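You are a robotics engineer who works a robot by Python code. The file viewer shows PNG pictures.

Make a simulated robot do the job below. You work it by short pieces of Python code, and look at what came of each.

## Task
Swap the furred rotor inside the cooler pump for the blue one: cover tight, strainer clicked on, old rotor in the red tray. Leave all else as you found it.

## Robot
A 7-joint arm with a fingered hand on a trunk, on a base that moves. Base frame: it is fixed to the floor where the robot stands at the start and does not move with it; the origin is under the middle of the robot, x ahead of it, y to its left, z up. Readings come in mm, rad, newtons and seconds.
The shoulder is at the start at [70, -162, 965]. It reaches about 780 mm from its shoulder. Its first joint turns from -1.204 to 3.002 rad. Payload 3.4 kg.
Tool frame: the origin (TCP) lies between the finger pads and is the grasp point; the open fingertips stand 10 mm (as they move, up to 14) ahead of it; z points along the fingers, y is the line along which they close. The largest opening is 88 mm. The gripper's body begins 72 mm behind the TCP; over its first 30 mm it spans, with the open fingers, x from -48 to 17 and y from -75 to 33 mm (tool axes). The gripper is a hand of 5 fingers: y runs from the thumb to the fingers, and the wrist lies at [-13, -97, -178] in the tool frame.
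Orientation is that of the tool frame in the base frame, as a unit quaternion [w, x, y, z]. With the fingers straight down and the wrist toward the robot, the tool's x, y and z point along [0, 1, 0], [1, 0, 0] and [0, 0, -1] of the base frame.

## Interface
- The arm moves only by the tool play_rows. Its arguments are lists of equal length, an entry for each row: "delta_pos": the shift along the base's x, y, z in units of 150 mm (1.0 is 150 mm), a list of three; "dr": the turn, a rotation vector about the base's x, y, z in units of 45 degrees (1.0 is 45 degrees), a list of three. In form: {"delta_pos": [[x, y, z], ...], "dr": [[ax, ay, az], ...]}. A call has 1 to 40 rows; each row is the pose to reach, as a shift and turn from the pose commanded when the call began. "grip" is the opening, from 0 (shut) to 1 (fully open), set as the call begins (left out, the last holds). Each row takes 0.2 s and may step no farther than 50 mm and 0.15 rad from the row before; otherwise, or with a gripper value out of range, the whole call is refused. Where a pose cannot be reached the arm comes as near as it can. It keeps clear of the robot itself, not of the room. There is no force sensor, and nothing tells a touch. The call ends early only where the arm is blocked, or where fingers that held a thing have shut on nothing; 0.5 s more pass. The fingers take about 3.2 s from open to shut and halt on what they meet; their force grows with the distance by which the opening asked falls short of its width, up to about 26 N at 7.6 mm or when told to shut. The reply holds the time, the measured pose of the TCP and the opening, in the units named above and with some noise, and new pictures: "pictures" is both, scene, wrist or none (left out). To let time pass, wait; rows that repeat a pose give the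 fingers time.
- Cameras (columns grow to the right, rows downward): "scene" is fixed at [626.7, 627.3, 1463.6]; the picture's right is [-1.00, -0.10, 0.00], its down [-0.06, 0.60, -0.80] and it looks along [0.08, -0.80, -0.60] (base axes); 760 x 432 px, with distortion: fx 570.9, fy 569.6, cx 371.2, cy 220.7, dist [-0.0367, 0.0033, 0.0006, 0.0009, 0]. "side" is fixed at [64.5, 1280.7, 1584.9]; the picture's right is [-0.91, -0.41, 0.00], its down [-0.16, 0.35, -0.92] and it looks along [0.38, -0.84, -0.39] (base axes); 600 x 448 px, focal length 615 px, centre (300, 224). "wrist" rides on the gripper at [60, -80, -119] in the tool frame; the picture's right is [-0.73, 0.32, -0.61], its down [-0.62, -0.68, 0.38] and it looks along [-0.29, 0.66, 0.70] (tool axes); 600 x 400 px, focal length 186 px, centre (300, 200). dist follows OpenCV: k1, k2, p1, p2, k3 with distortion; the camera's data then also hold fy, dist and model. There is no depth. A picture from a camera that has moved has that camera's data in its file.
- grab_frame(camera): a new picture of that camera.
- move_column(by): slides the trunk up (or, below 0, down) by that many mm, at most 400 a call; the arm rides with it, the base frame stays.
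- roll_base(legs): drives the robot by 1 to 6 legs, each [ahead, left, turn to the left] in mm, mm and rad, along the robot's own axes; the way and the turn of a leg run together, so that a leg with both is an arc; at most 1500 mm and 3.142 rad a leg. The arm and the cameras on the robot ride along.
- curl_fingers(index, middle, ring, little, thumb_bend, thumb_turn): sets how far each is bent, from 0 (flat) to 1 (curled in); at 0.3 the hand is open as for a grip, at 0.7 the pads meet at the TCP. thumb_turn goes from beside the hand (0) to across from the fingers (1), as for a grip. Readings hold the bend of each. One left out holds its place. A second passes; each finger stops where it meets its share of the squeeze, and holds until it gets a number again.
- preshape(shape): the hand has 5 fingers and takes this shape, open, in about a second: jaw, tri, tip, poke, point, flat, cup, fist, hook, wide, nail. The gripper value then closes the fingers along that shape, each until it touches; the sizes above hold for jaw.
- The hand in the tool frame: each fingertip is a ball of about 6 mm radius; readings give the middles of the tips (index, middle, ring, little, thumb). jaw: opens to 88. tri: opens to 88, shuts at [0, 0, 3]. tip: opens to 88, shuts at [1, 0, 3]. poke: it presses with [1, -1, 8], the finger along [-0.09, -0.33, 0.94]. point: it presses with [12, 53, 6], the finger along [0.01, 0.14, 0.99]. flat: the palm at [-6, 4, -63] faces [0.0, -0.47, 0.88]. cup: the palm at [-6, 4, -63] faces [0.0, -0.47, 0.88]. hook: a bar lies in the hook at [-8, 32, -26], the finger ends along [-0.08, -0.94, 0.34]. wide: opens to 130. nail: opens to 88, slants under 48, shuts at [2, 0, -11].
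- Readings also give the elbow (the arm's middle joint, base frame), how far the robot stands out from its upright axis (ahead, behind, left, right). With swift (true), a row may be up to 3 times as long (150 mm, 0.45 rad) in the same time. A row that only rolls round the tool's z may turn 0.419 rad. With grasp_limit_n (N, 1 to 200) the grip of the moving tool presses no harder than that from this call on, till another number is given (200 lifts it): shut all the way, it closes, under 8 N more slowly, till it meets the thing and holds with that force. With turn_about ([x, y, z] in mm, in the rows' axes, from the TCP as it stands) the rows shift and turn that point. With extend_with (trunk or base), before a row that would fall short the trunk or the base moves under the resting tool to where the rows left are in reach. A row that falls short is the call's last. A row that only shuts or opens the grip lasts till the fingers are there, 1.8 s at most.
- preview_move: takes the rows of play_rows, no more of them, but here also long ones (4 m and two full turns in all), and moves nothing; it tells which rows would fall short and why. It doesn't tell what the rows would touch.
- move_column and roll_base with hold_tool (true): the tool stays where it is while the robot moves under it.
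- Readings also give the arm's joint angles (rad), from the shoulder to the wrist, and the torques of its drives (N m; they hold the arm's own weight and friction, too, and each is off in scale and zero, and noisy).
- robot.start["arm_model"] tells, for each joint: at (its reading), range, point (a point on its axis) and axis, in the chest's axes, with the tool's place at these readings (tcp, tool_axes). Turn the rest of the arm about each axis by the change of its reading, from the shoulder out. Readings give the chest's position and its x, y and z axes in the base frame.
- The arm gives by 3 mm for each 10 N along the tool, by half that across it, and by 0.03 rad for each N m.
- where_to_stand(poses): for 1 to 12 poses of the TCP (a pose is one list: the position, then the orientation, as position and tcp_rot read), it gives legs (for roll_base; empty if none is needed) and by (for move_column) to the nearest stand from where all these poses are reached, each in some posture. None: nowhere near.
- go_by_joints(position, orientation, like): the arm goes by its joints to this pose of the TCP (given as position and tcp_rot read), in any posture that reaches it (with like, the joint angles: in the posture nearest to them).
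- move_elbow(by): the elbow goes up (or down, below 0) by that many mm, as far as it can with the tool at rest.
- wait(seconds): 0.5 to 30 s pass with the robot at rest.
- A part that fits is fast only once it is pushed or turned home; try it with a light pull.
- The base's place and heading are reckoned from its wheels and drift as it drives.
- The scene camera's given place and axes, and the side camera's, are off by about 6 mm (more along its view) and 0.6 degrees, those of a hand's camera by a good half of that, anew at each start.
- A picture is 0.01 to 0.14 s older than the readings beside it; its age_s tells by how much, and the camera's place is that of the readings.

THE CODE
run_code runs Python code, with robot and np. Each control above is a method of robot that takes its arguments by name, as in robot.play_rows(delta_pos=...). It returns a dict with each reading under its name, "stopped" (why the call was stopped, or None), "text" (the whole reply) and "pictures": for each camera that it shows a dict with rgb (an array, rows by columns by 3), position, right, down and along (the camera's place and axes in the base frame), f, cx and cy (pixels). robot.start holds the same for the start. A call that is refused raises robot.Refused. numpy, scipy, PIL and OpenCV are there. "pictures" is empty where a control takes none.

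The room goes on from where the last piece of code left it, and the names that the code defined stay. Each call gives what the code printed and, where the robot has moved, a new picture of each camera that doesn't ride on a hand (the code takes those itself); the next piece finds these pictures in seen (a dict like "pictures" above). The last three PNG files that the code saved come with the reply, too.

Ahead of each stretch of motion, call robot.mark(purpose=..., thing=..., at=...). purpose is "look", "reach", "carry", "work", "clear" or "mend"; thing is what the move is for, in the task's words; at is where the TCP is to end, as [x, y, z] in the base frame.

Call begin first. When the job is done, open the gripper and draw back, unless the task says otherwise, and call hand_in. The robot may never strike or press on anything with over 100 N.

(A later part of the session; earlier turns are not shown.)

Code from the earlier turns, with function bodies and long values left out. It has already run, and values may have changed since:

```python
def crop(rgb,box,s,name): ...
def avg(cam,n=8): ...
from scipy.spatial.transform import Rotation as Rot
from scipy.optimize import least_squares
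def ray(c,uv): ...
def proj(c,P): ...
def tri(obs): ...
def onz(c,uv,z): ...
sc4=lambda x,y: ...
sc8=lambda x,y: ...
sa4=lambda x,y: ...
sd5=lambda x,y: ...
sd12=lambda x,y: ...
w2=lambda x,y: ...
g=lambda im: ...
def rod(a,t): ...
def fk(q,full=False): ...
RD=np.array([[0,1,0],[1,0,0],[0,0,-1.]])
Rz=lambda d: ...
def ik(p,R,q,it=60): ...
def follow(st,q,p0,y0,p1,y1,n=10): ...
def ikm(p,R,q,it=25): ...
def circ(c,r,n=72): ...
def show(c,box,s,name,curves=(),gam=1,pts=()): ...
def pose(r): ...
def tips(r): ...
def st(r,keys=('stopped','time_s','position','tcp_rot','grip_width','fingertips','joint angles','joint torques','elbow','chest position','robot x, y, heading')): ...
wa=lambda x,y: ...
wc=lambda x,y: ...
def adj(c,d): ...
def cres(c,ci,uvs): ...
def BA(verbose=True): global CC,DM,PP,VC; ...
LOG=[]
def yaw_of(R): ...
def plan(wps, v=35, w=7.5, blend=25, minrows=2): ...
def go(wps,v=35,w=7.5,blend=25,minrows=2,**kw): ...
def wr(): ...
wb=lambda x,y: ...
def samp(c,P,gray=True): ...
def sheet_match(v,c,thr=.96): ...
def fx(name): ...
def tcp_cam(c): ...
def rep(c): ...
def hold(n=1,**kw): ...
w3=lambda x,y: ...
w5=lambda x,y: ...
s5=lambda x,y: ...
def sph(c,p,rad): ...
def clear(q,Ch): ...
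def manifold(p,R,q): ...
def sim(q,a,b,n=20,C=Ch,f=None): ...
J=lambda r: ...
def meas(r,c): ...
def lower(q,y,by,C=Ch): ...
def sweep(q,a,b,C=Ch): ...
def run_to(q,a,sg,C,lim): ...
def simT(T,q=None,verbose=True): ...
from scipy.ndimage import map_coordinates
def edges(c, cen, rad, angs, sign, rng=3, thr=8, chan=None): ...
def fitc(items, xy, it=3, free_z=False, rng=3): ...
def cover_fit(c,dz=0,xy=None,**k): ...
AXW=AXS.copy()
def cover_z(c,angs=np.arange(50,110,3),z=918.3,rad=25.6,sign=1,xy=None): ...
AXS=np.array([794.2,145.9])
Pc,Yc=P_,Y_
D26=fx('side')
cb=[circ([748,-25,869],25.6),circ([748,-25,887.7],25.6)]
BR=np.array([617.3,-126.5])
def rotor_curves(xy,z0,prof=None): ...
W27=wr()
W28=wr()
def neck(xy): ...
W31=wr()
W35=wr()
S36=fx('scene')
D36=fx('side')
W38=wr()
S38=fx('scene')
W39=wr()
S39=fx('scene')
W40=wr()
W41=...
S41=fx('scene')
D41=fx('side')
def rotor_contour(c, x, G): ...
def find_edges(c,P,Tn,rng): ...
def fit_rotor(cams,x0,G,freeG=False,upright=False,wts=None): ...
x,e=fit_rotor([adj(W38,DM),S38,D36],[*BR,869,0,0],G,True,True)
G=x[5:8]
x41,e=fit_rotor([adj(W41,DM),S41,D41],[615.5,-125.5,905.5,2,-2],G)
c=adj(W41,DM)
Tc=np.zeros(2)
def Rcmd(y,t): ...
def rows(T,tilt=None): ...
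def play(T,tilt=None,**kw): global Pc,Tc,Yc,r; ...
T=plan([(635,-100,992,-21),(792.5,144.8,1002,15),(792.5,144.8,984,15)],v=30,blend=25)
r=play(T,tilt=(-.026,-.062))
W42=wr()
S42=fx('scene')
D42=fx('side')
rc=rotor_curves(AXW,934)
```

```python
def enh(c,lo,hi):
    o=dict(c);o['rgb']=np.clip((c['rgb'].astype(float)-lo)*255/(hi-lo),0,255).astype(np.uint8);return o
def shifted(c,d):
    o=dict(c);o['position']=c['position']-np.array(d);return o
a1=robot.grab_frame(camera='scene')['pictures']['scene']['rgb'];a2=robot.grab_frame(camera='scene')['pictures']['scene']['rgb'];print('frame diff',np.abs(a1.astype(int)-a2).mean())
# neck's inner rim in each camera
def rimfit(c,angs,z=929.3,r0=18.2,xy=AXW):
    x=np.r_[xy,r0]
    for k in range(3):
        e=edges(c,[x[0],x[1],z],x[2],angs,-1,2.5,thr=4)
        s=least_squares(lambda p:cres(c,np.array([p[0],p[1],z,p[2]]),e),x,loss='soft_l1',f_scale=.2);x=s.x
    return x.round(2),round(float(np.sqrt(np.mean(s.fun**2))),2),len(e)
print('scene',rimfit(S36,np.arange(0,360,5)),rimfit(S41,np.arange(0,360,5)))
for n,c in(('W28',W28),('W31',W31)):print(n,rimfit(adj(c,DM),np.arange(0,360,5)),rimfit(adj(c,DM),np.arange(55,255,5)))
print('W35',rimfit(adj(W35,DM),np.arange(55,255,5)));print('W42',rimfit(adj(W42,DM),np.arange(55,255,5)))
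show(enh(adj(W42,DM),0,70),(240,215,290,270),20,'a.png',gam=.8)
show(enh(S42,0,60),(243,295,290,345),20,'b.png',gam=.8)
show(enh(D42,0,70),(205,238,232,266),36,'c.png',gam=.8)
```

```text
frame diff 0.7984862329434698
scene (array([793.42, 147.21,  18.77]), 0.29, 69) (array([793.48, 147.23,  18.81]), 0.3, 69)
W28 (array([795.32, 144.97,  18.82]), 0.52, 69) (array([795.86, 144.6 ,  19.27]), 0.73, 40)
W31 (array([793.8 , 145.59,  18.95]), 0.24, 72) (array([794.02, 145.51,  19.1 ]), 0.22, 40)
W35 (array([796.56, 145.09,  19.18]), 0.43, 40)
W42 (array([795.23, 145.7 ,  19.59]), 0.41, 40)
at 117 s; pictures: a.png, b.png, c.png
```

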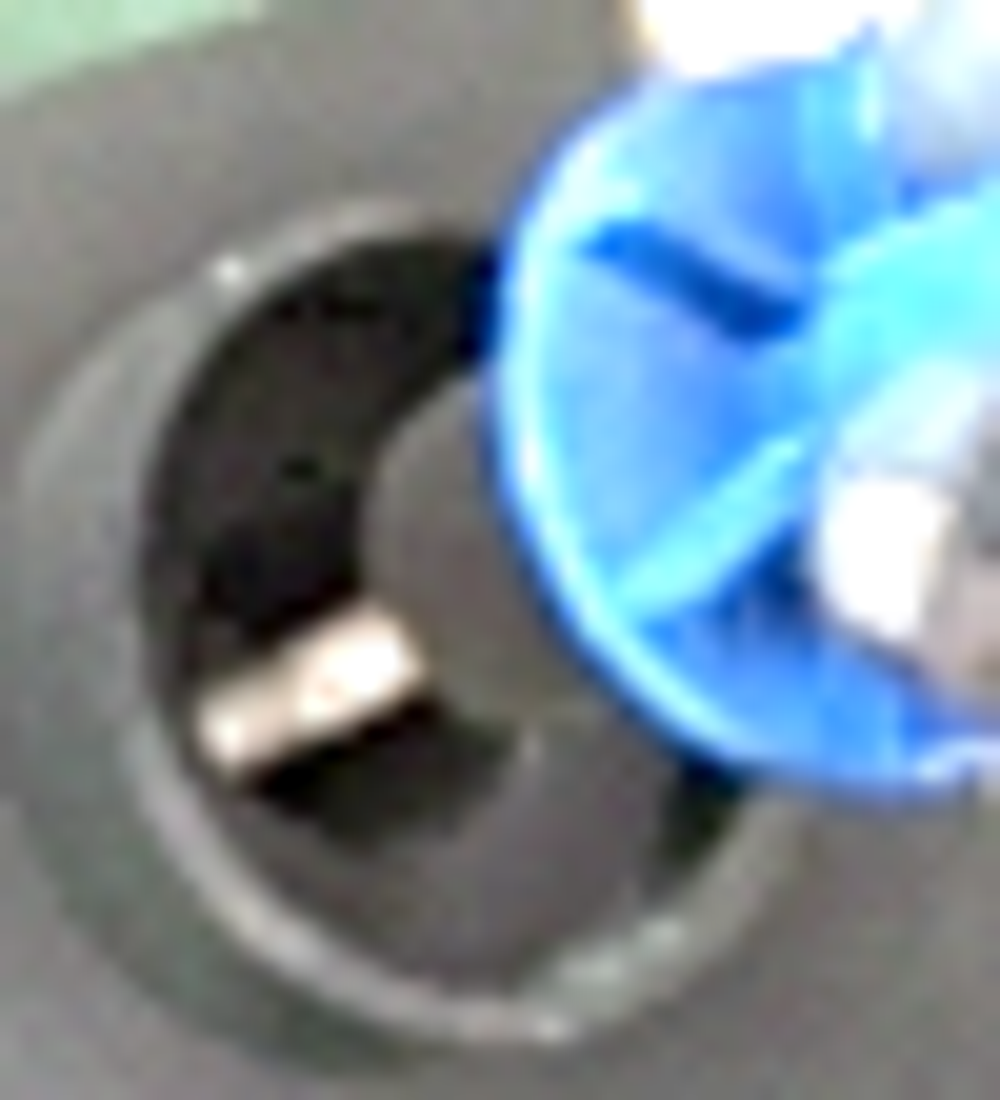

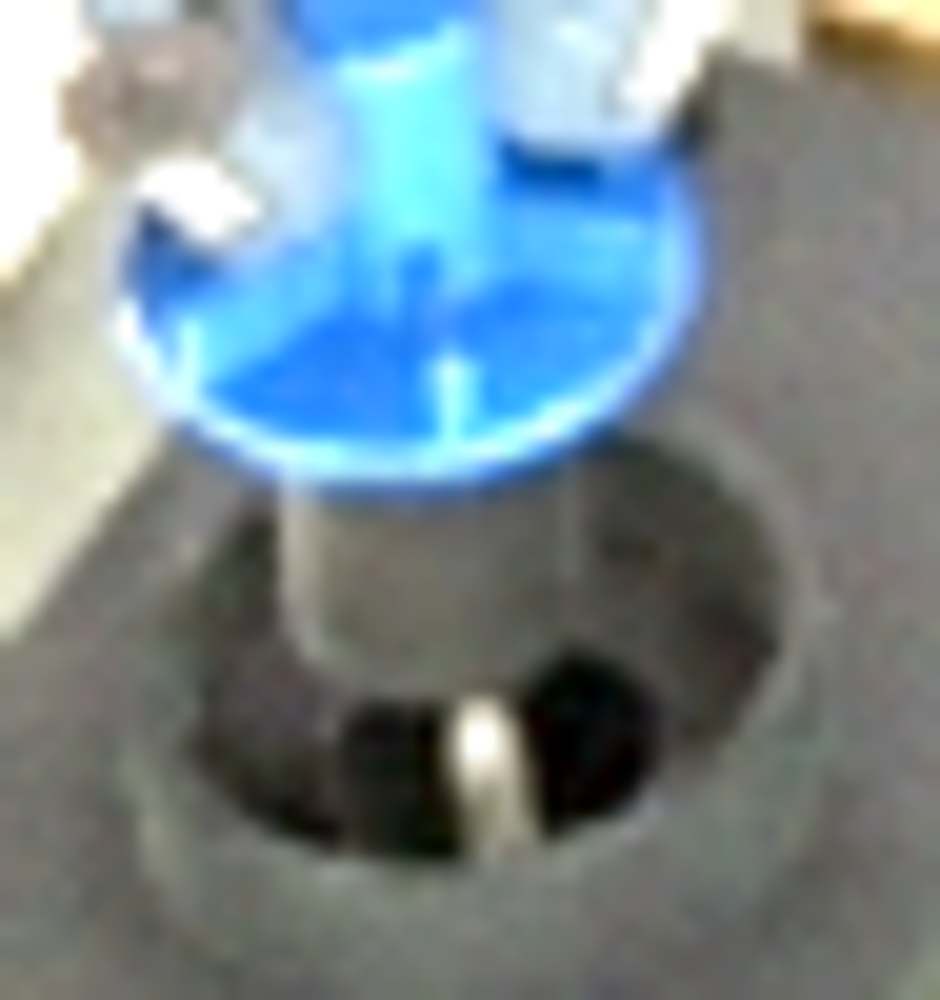

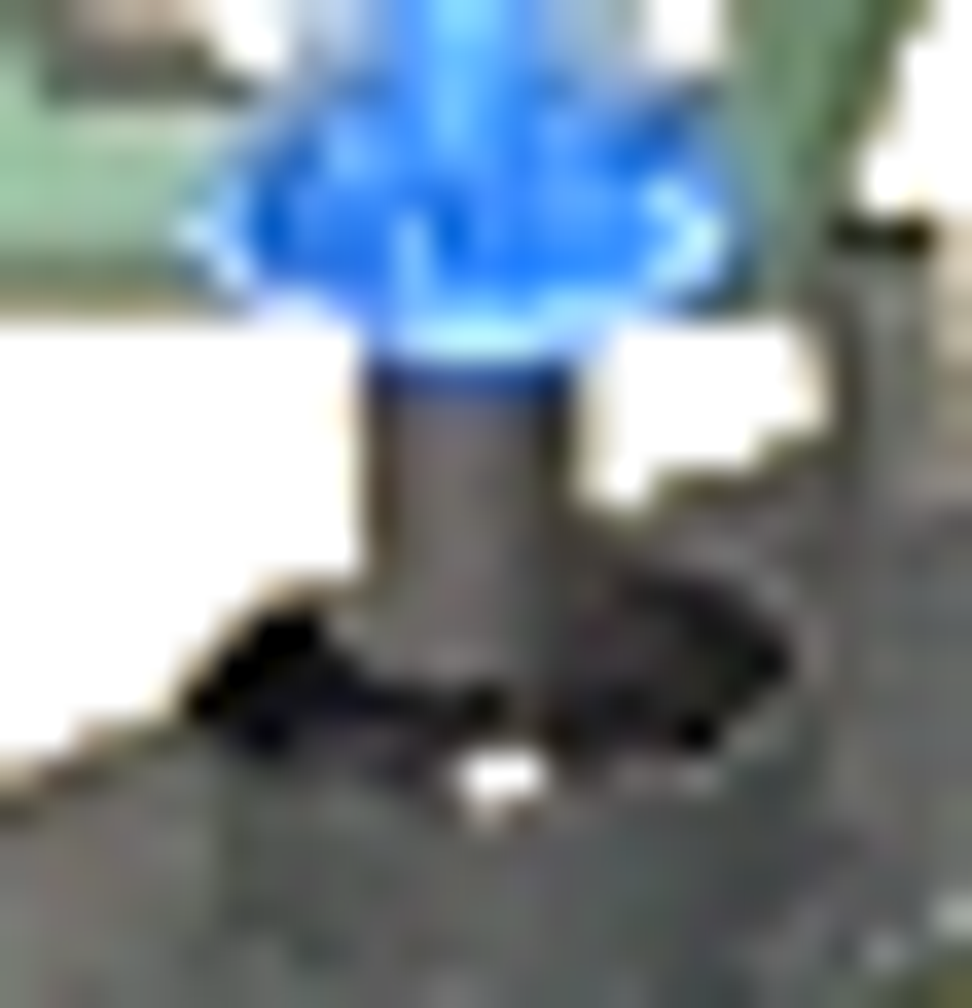

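```python
def circ_res(c,cen,a,rad,uvs):
    a=a/np.linalg.norm(a);u=np.cross(a,[1,0,0]);u/=np.linalg.norm(u);w=np.cross(a,u);out=[]
    for uv in uvs:
        o,d=ray(c,uv);P=o+d*((cen-o)@a)/(d@a);e=(P-cen)/np.linalg.norm(P-cen);Q=cen+rad*e
        q=proj(c,Q)[0];t=proj(c,Q+.1*np.cross(a,e))[0]-q;t/=np.linalg.norm(t);dd=np.array(uv)-q;out.append(dd[0]*t[1]-dd[1]*t[0])
    return np.array(out)
def line_res(c,p,a,uvs):
    q=proj(c,p)[0];t=proj(c,p+5*np.array(a))[0]-q;t/=np.linalg.norm(t);dd=np.array(uvs)-q;return dd[:,0]*t[1]-dd[:,1]*t[0]
cw=lambda L:[(240+x/20,215+y/20) for x,y in L];cs_=lambda L:[(243+x/20,295+y/20) for x,y in L]
Mw=dict(mag=cw([(470,380),(400,425),(362,510),(372,595),(440,695),(520,720)]),disc=cw([(530,175),(488,300),(488,440),(530,570),(610,690),(720,770),(850,795)]),shaft=cw([(222,745),(300,700),(385,652)]),
 rim=cw([(430,238),(300,275),(195,380),(142,540),(165,720),(260,880),(400,980),(520,990),(660,915),(735,800)]),top=[(220+688/9,180+432/9)])
Ms=dict(mag=cs_([(282,600),(305,665),(365,697),(430,700),(540,675),(592,580)]),disc=cs_([(115,340),(180,430),(290,480),(410,490),(540,455),(650,375),(700,270)]),shaft=cs_([(481,740),(500,840)]),
 rim=edges(S41,[793.45,147.2,929.3],18.8,np.arange(0,360,30),-1,2,thr=4),top=[(225+447/12,265+365/12)])
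def joint_fit(cams,x0=None):
    def f(p):
        b=p[:3];a=np.array([p[3]/50,p[4]/50,1]);a/=np.linalg.norm(a);R=[];Z=np.array([0,0,1.])
        for i,(c,M) in enumerate(cams):
            c=shifted(c,p[9+3*i:12+3*i]);R.append(p[9+3*i:12+3*i]*(.15 if i==0 else .4))
            if 'mag' in M:R.append(circ_res(c,b,a,p[5],M['mag']))
            R.append(circ_res(c,b+28.5*a,a,p[6],M['disc']));R.append(circ_res(c,np.r_[AXW,p[7]],Z,p[8],M['rim']))
            if 'shaft' in M:R.append(line_res(c,np.r_[AXW,920],Z,M['shaft']))
            R.append((proj(c,b+52*a)[0]-M['top'][0])*.5)
        R.append((p[5:9]-[8.5,16.4,929,18.8])*[1,1,.3,1]);return np.concatenate(R)
    s=least_squares(f,np.r_[AXW,x0 or 932,0,0,8.5,16.4,929,18.8,np.zeros(3*len(cams))],loss='soft_l1',f_scale=.4)
    sd=np.sqrt(np.diag(np.linalg.inv(s.jac.T@s.jac)))*.3
    print('foot off',(s.x[:2]-AXW).round(2),'z',s.x[2].round(2),'lean',s.x[3:5].round(2),'geom',s.x[5:9].round(2),'shifts',s.x[9:].round(2),'rms',np.sqrt(np.mean(s.fun**2)).round(2),'sd',sd[:5].round(2));return s.x
x42=joint_fit([(adj(W42,DM),Mw),(S42,Ms)])
print('side check',line_res(D42,np.r_[AXW,920],[0,0,1],[(205+500/36,238+778/36)]),line_res(D42,x42[:3],[x42[3]/50,x42[4]/50,1],[(205+470/36,238+450/36)]))
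```

```text
foot off [1.49 1.21] z 933.22 lean [-2.97  0.07] geom [  8.97  17.47 928.88  18.85] shifts [ 0.46 -0.64  0.53  0.06  0.25 -0.14] rms 0.31 sd [0.31 0.31 0.82 0.39 0.41]
side check [0.21273478] [-0.05544871]
at 117 s; pictures: none, as the robot has not moved
```

```python
r=play([(793.0,144.4,982,15),(793.5,144.0,980,15),(793.8,143.7,978.5,15)],tilt=(-.0098,-.0057));R43=r
def fxa(name,n=6):
    c=dict(VC[name]);c['rgb']=avg(name,n)['rgb'];return c
W43=avg('wrist',6);rep(W43);S43=fxa('scene');D43=fxa('side')
def on_rim(c,angs):
    x=AXW.copy()
    for k in range(3):
        e=edges(c,[*x,928.9],18.85,angs,-1,2.5,thr=4)
        x=least_squares(lambda p:cres(c,np.array([*p,928.9,18.85]),e),x,loss='soft_l1',f_scale=.2).x
    return shifted(c,np.r_[x-AXW,0]),x,e
cW,xw,eW=on_rim(adj(W43,DM),np.arange(60,250,8));print(xw)
cS=shifted(S43,x42[12:15])
PR=[(0,8.8),(28.5,17.2),(52,6)]
def ov(z): return rotor_curves(AXW,z,PR)+[circ([*AXW,928.9],18.85),np.array([[*AXW,k] for k in range(905,925)])]
show(enh(cW,0,80),(245,212,305,267),18,'a.png',ov(927.7),gam=.8)
show(enh(cS,0,70),(243,293,290,345),20,'b.png',ov(927.7),gam=.8)
```

```text
stopped: None; time_s: 118.3; position: [794.6, 144.3, 978.6]; grip_width: 3.4; fingertips: [[8.5, 7.5, 3.4], [-7.2, 5.4, 3.5], [-21.0, -4.5, -51.5], [-30.1, -5.9, -56.5], [0.7, -11.0, 3.1]]; joint angles: [1.393, 0.764, -2.039, 1.953, 0.469, -0.763, 1.299]; joint torques: [10.29, 0.7, 4.21, 1.12, -0.42, 0.28, 0.11]; elbow: [572.5, -81.2, 1289.6]
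  err [0.8 0.6 0.1] rot err mrad [ 5.  0. -2.] rows 3
  cam tcp [793.61 144.17 978.31] err [-0.19  0.47 -0.19] rot mrad [-2.3 -6.7 -0.8]
[793.95360733 146.1950587 ]
at 118 s; pictures: scene, side, a.png, b.png
```

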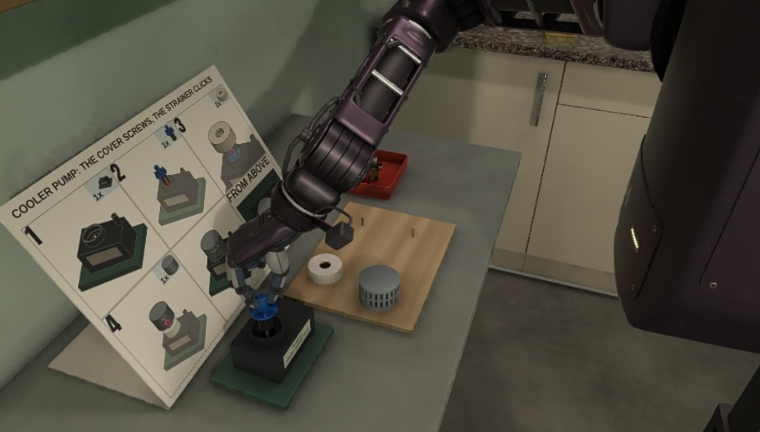

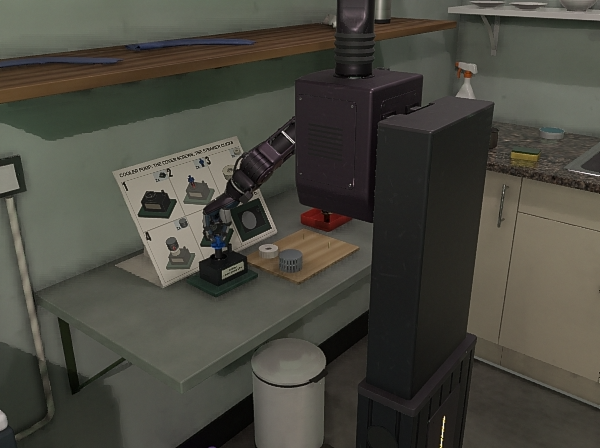

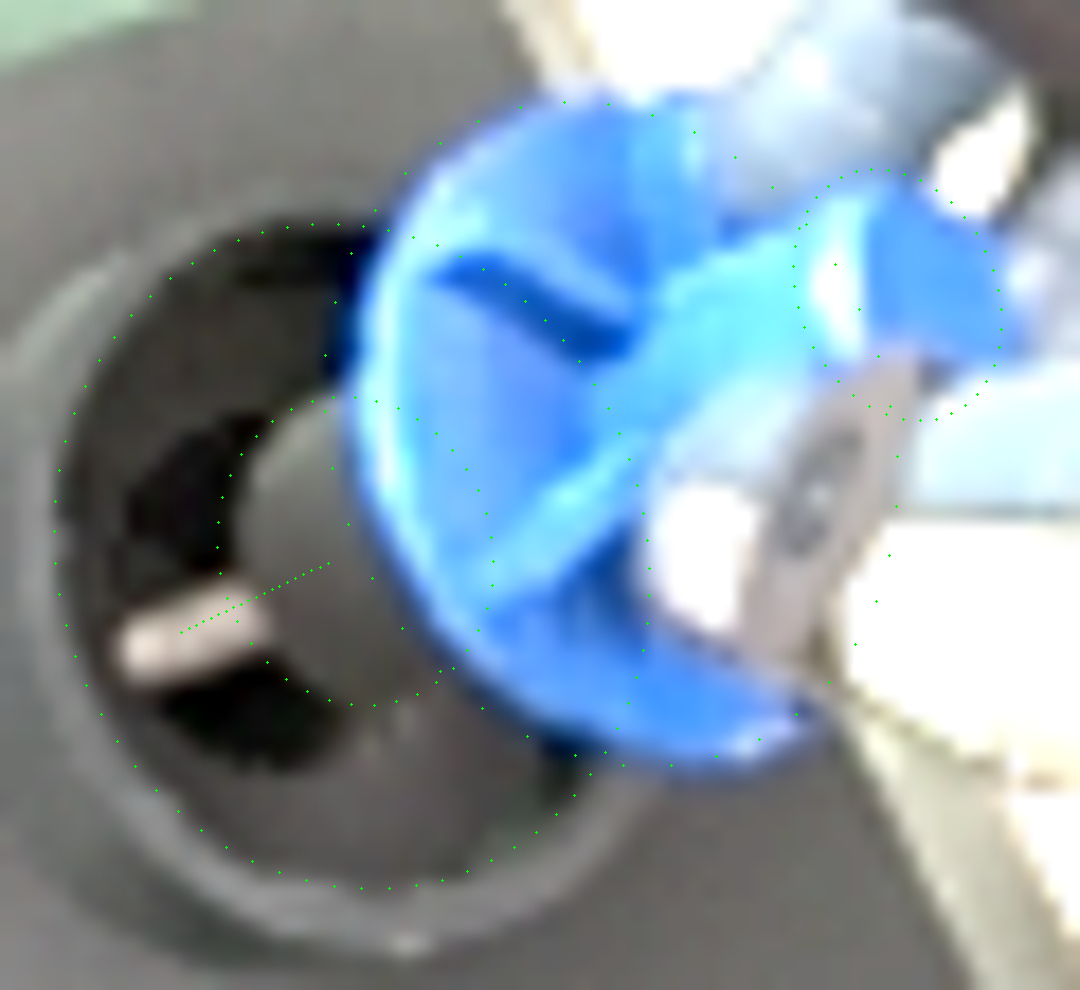

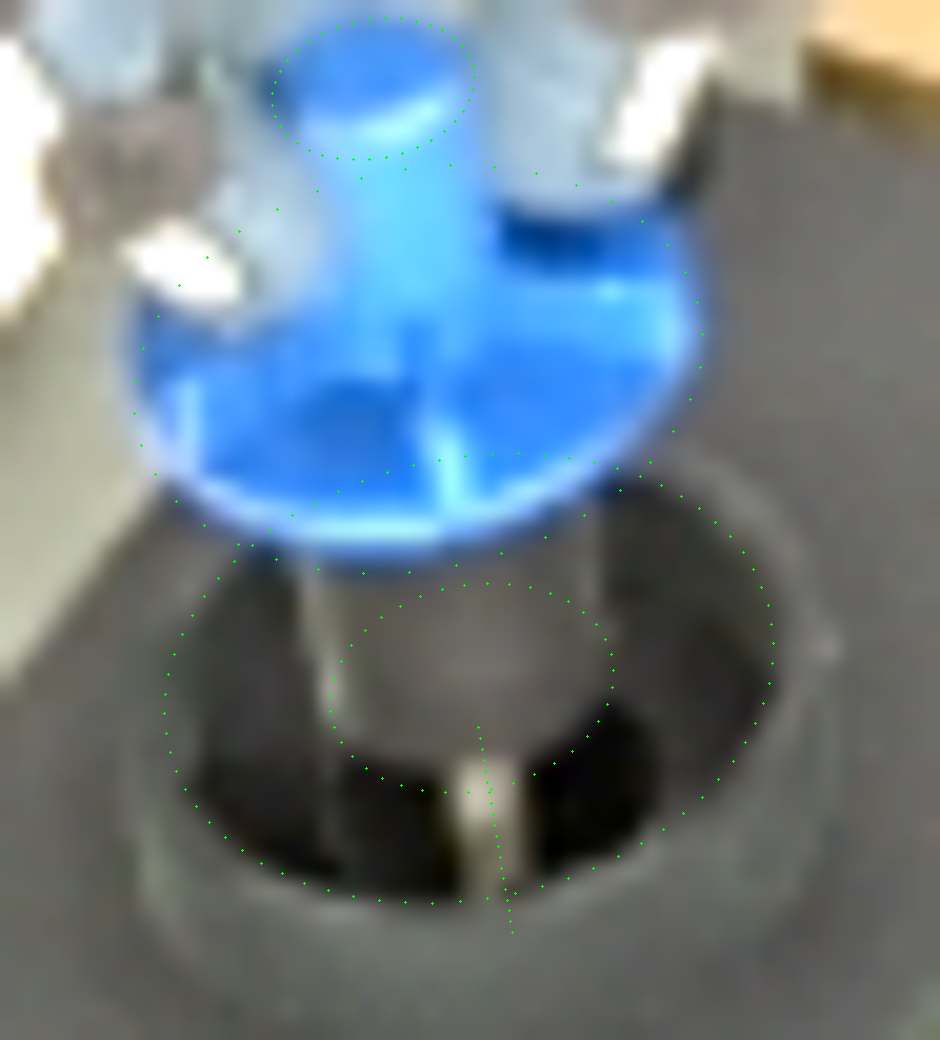

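```python
r=play([(793.8,143.8,z,15) for z in (976.5,974.5,972.5,970.5,968,965.5)]);R44=r
W44=avg('wrist',4);rep(W44);S44=fxa('scene',4)
cW,xw,eW=on_rim(adj(W44,DM),np.arange(80,230,8));print(xw)
cS=shifted(S44,x42[12:15])
show(enh(cW,0,80),(245,212,305,267),18,'a.png',ov(916.7),gam=.8)
show(enh(cS,0,70),(243,293,290,345),20,'b.png',ov(916.7),gam=.8)
```

```text
stopped: None; time_s: 119.8; position: [793.1, 144.1, 964.3]; grip_width: 3.4; fingertips: [[8.5, 7.5, 3.4], [-7.2, 5.4, 3.5], [-21.0, -4.5, -51.5], [-30.1, -5.9, -56.5], [0.7, -11.0, 3.1]]; joint angles: [1.351, 0.757, -2.032, 1.925, 0.433, -0.749, 1.307]; joint torques: [10.33, 0.23, 4.04, 1.02, -0.36, 0.18, 0.13]; elbow: [575.6, -78.7, 1278.4]
  err [-0.7  0.3 -1.2] rot err mrad [ 8.  1. -2.] rows 6
  cam tcp [791.89 143.12 965.16] err [-1.91 -0.68 -0.34] rot mrad [-1.1 -7.8 -1.8]
[793.65478239 145.48747338]
at 120 s; pictures: scene, side, a.png, b.png
```

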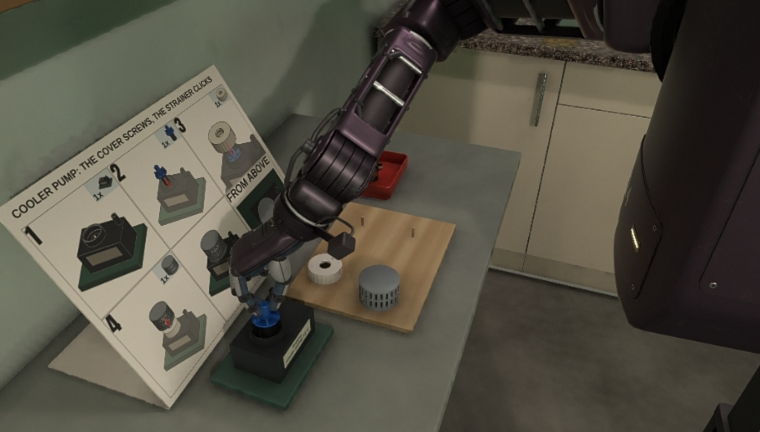

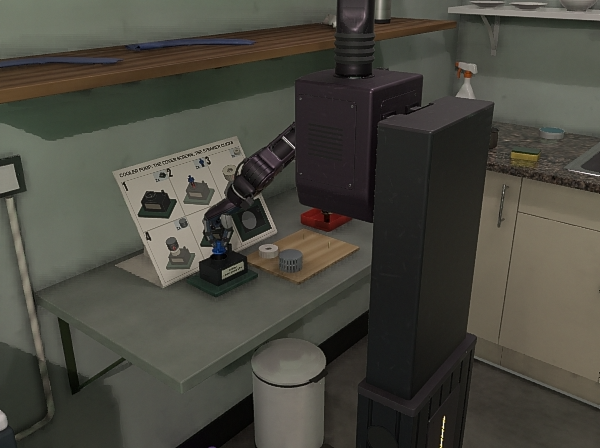

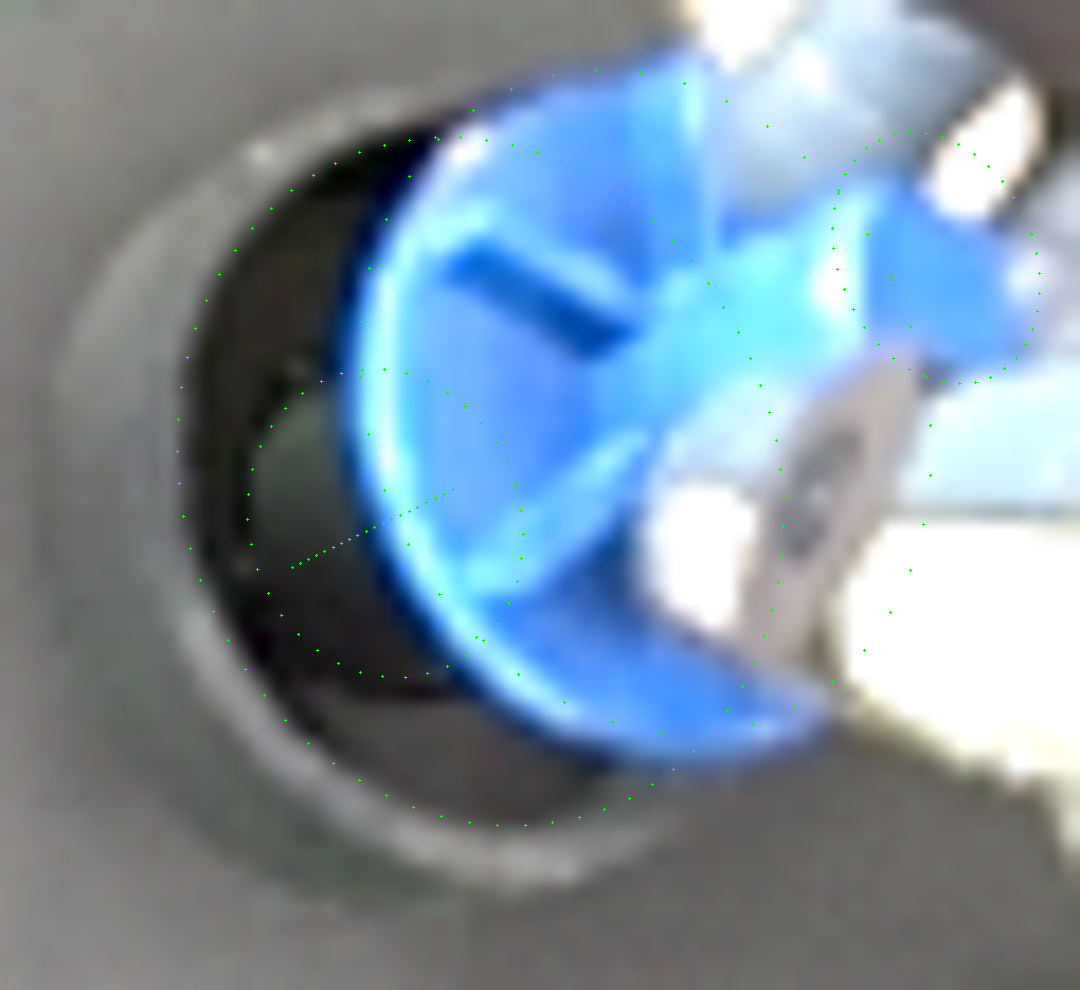

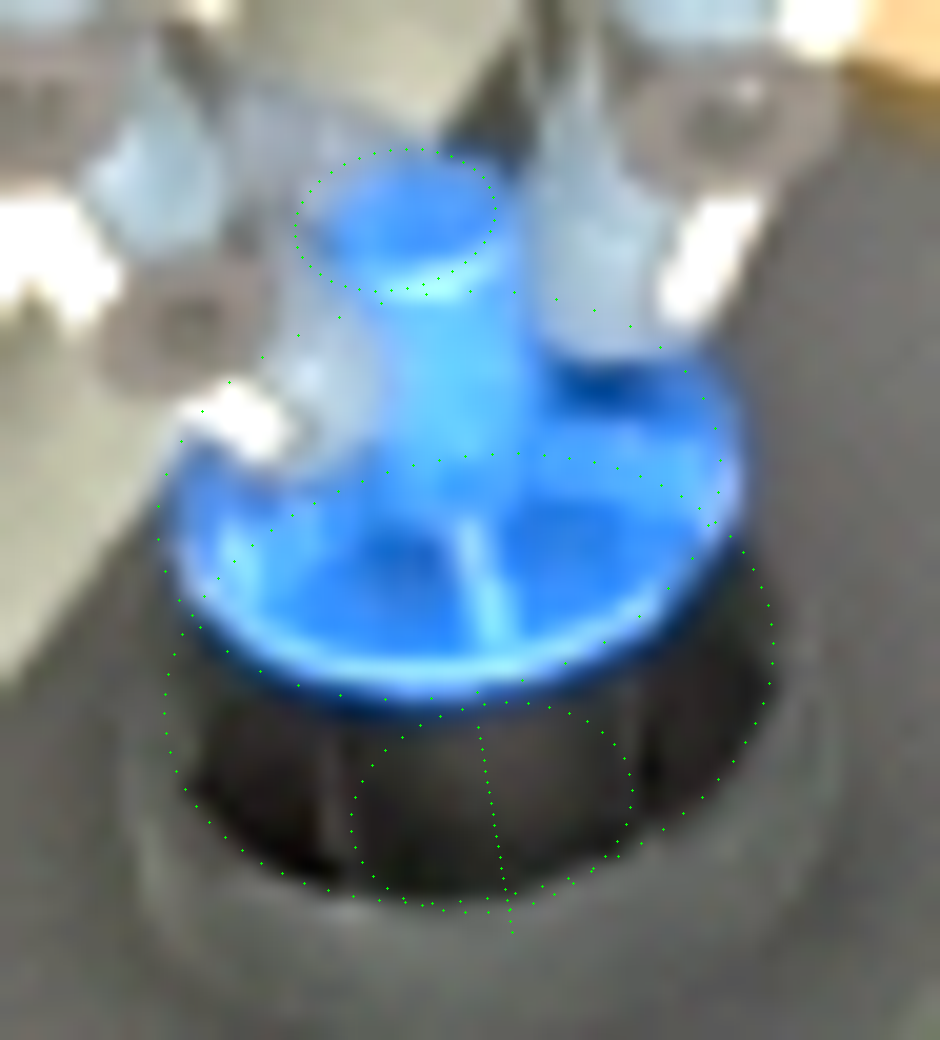

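```python
robot.mark(purpose='work',thing='blue rotor',at=[794.8,144.5,937])
r=play([(794.4,144.2,962.5,15)]+[(794.8,144.5,z,15) for z in (958.5,954,949.5,945.5,942,939.5,937.8,936.5)]);R45=r
W45=avg('wrist',4);rep(W45);S45=fxa('scene',4);D45=fxa('side',4)
cS=shifted(S45,x42[12:15])
show(adj(W45,DM),(240,170,360,290),9,'a.png',gam=.6)
show(S45,(235,300,300,360),16,'b.png',gam=.6,curves=[circ([*AXW,941],6),circ([*AXW,918.3],21)])
show(D45,(195,230,245,280),20,'c.png',gam=.6,curves=neck(AXW))
```

```text
stopped: None; time_s: 121.9; position: [791.8, 145.3, 938.8]; grip_width: 3.8; fingertips: [[8.1, 8.6, 4.4], [-7.2, 5.4, 3.5], [-21.0, -4.5, -51.5], [-30.1, -5.9, -56.5], [1.3, -9.8, 2.0]]; joint angles: [1.272, 0.731, -2.012, 1.854, 0.37, -0.721, 1.325]; joint torques: [9.15, 0.85, 2.84, 1.12, -0.14, 0.07, 0.05]; elbow: [574.6, -77.7, 1259.1]
  err [-3.   0.8  2.3] rot err mrad [ 5. -2. -2.] rows 9
  cam tcp [794.03 145.6  938.97] err [-0.77  1.1   2.47] rot mrad [ 0.4 -8.5 -3. ]
at 122 s; pictures: scene, side, a.png, b.png, c.png
```

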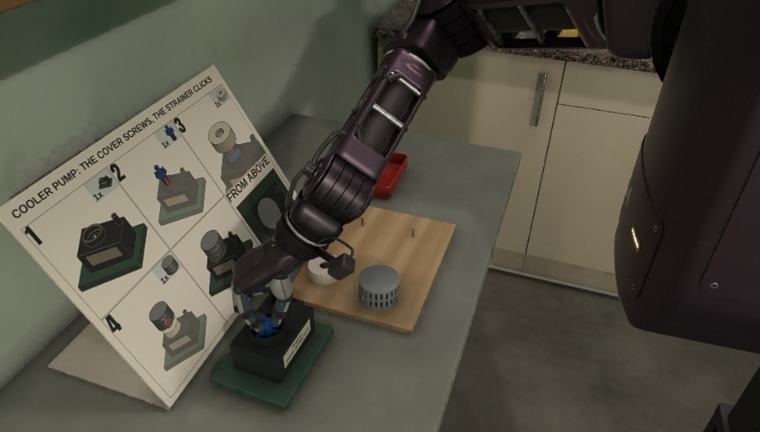

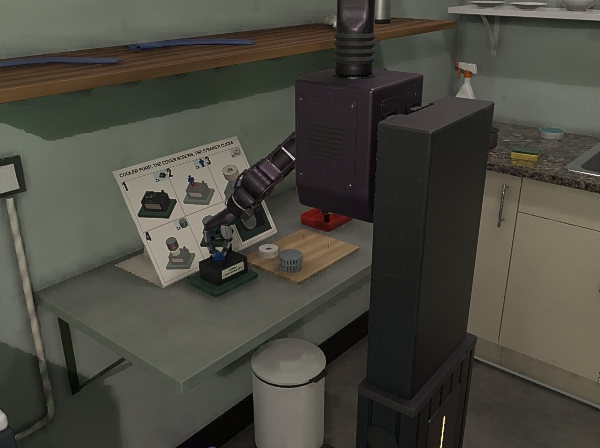

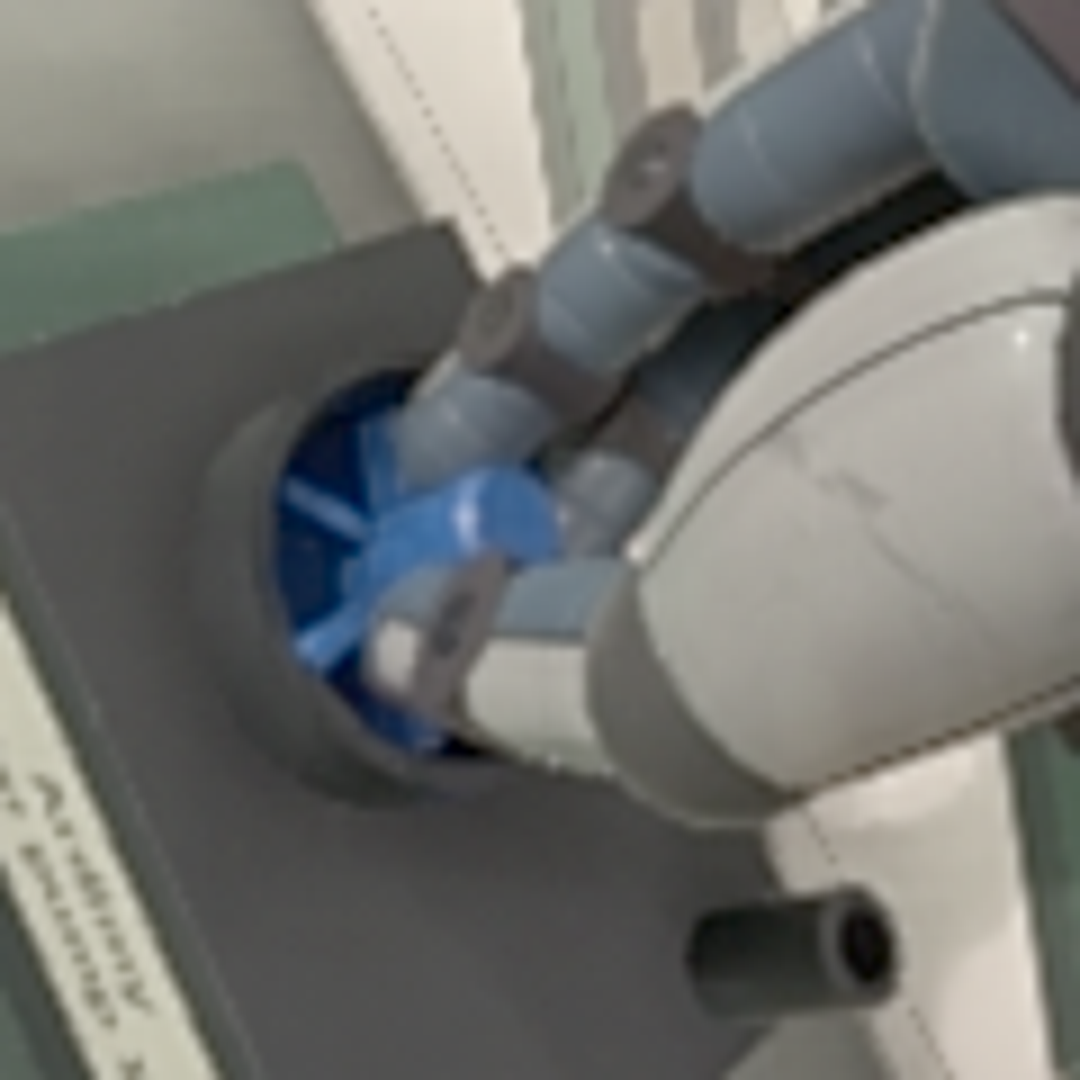

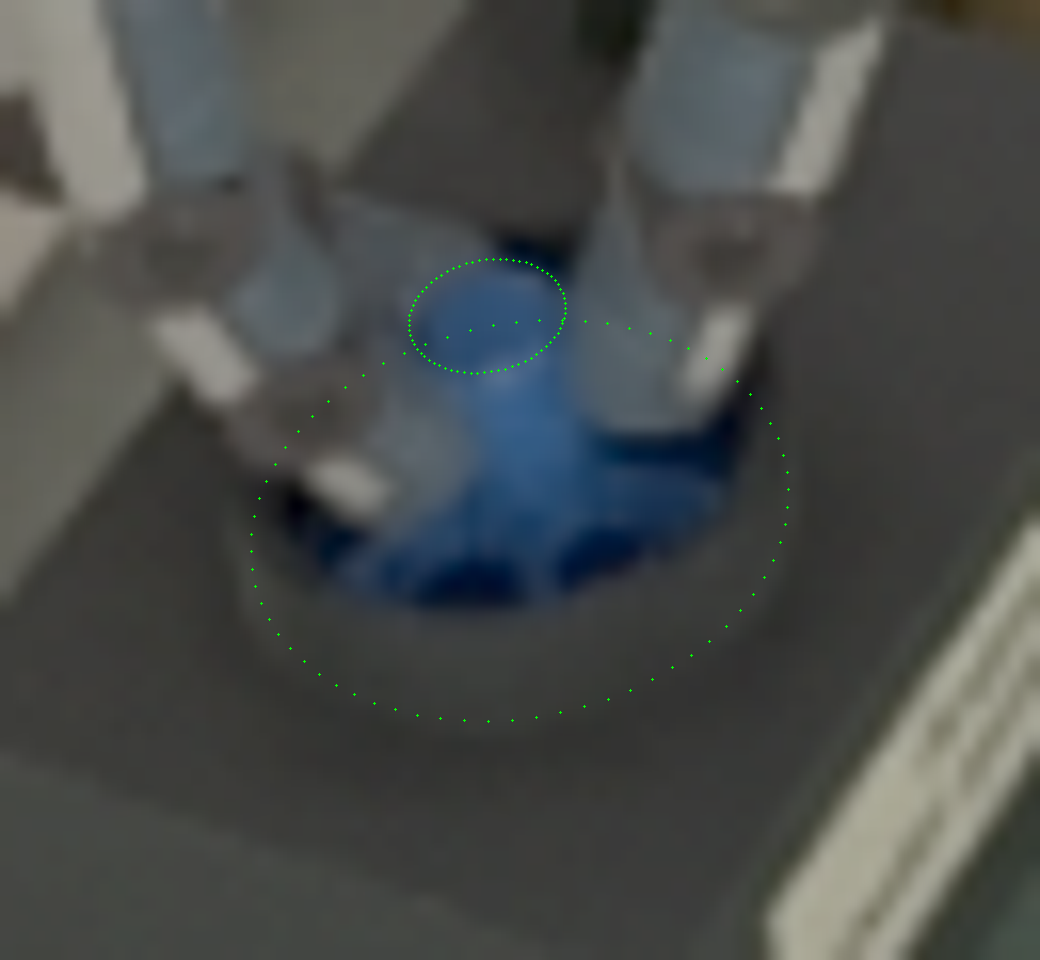

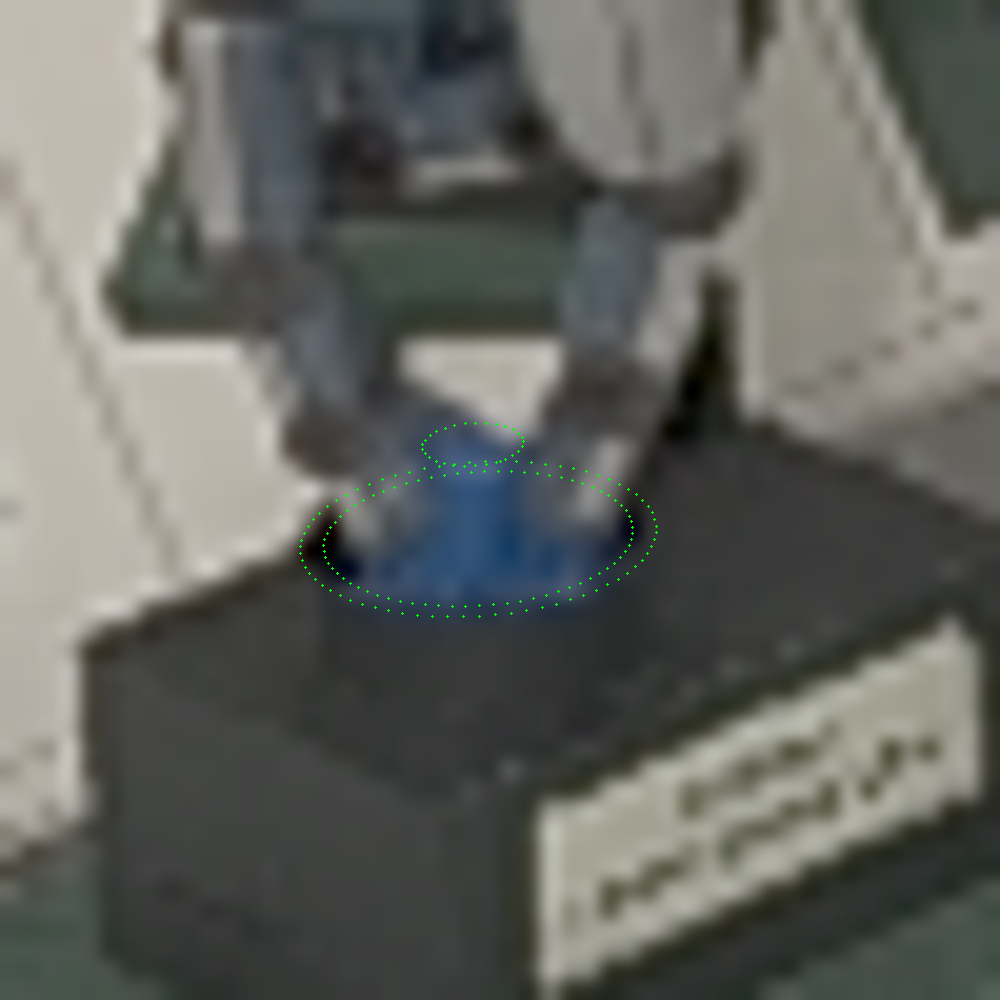

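```python
robot.mark(purpose='clear',thing='blue rotor',at=[794,145,965])
r=play([(794.3,144.8,z,15) for z in (937.8,938.6,939.5,942,948,957)],grip=0.78)
robot.mark(purpose='reach',thing='cover',at=[748,-25,881.5])
T=plan([(785,125,972,15),(748,-25,935,10),(748,-25,900,10),(748,-25,881.7,10)],v=30,blend=25);simT(T)
r=play(T,tilt=(-.003,0));R46=r;W46=wr();rep(W46)
S46=fxa('scene',4);D46=fxa('side',4)
print('now',cover_fit(W46,869-918.3,[748,-25]),'at release',cover_fit(W27,869-918.3,[748,-25]),tcp_cam(W27)[0])
show(adj(W46,DM),(180,130,380,330),6,'a.png',gam=.7,curves=cb)
show(S46,(235,300,300,360),16,'b.png',gam=.6,curves=[circ([*AXW,941],6),circ([*AXW,918.3],21)])
im=np.concatenate([D26['rgb'][238:275,200:240],D46['rgb'][238:275,200:240]],1);crop(g(im),(0,0,80,37),18,'c.png')
```

```text
stopped: None; time_s: 123.6; position: [793.6, 144.2, 957.1]; grip_width: 69.8; fingertips: [[7.5, 40.5, 4.0], [-7.2, 40.4, 2.9], [-21.6, -6.0, -46.3], [-31.1, -7.3, -52.4], [-0.2, -40.9, 2.9]]; joint angles: [1.318, 0.749, -2.011, 1.904, 0.421, -0.749, 1.3]; joint torques: [10.84, 0.13, 3.9, 0.75, -0.29, 0.23, 0.05]; elbow: [574.9, -76.9, 1271.3]
  err [-0.7 -0.6  0.1] rot err mrad [ 8.  1. -2.] rows 6
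sim: shelf clear 103 ok True end q [ 1.12  1.03 -2.01  1.56  0.31 -0.25  1.2 ]
stopped: None; time_s: 126.5; position: [748.8, -27.3, 882.3]; grip_width: 69.5; fingertips: [[7.5, 40.5, 4.0], [-7.2, 40.4, 2.9], [-21.6, -6.0, -46.3], [-31.1, -7.3, -52.4], [-0.2, -40.9, 2.9]]; joint angles: [1.124, 1.03, -2.007, 1.578, 0.297, -0.264, 1.218]; joint torques: [8.02, 2.4, 3.3, 0.1, -0.12, 0.32, 0.06]; elbow: [491.4, -119.4, 1254.8]
  err [ 0.8 -2.3  0.6] rot err mrad [10. -3. -0.] rows 10
  cam tcp [749.89 -25.28 881.78] err [ 1.89 -0.28  0.08] rot mrad [ 6.6 -0.8  0.2]
now (array([750.46, -24.03,  -0.  ]), 0.53, [24, 19, 18]) at release (array([748.84, -25.44,  -0.  ]), 0.58, [24, 19, 18]) [748.13526601 -25.42745317 881.08387338]
at 127 s; pictures: scene, side, a.png, b.png, c.png
```

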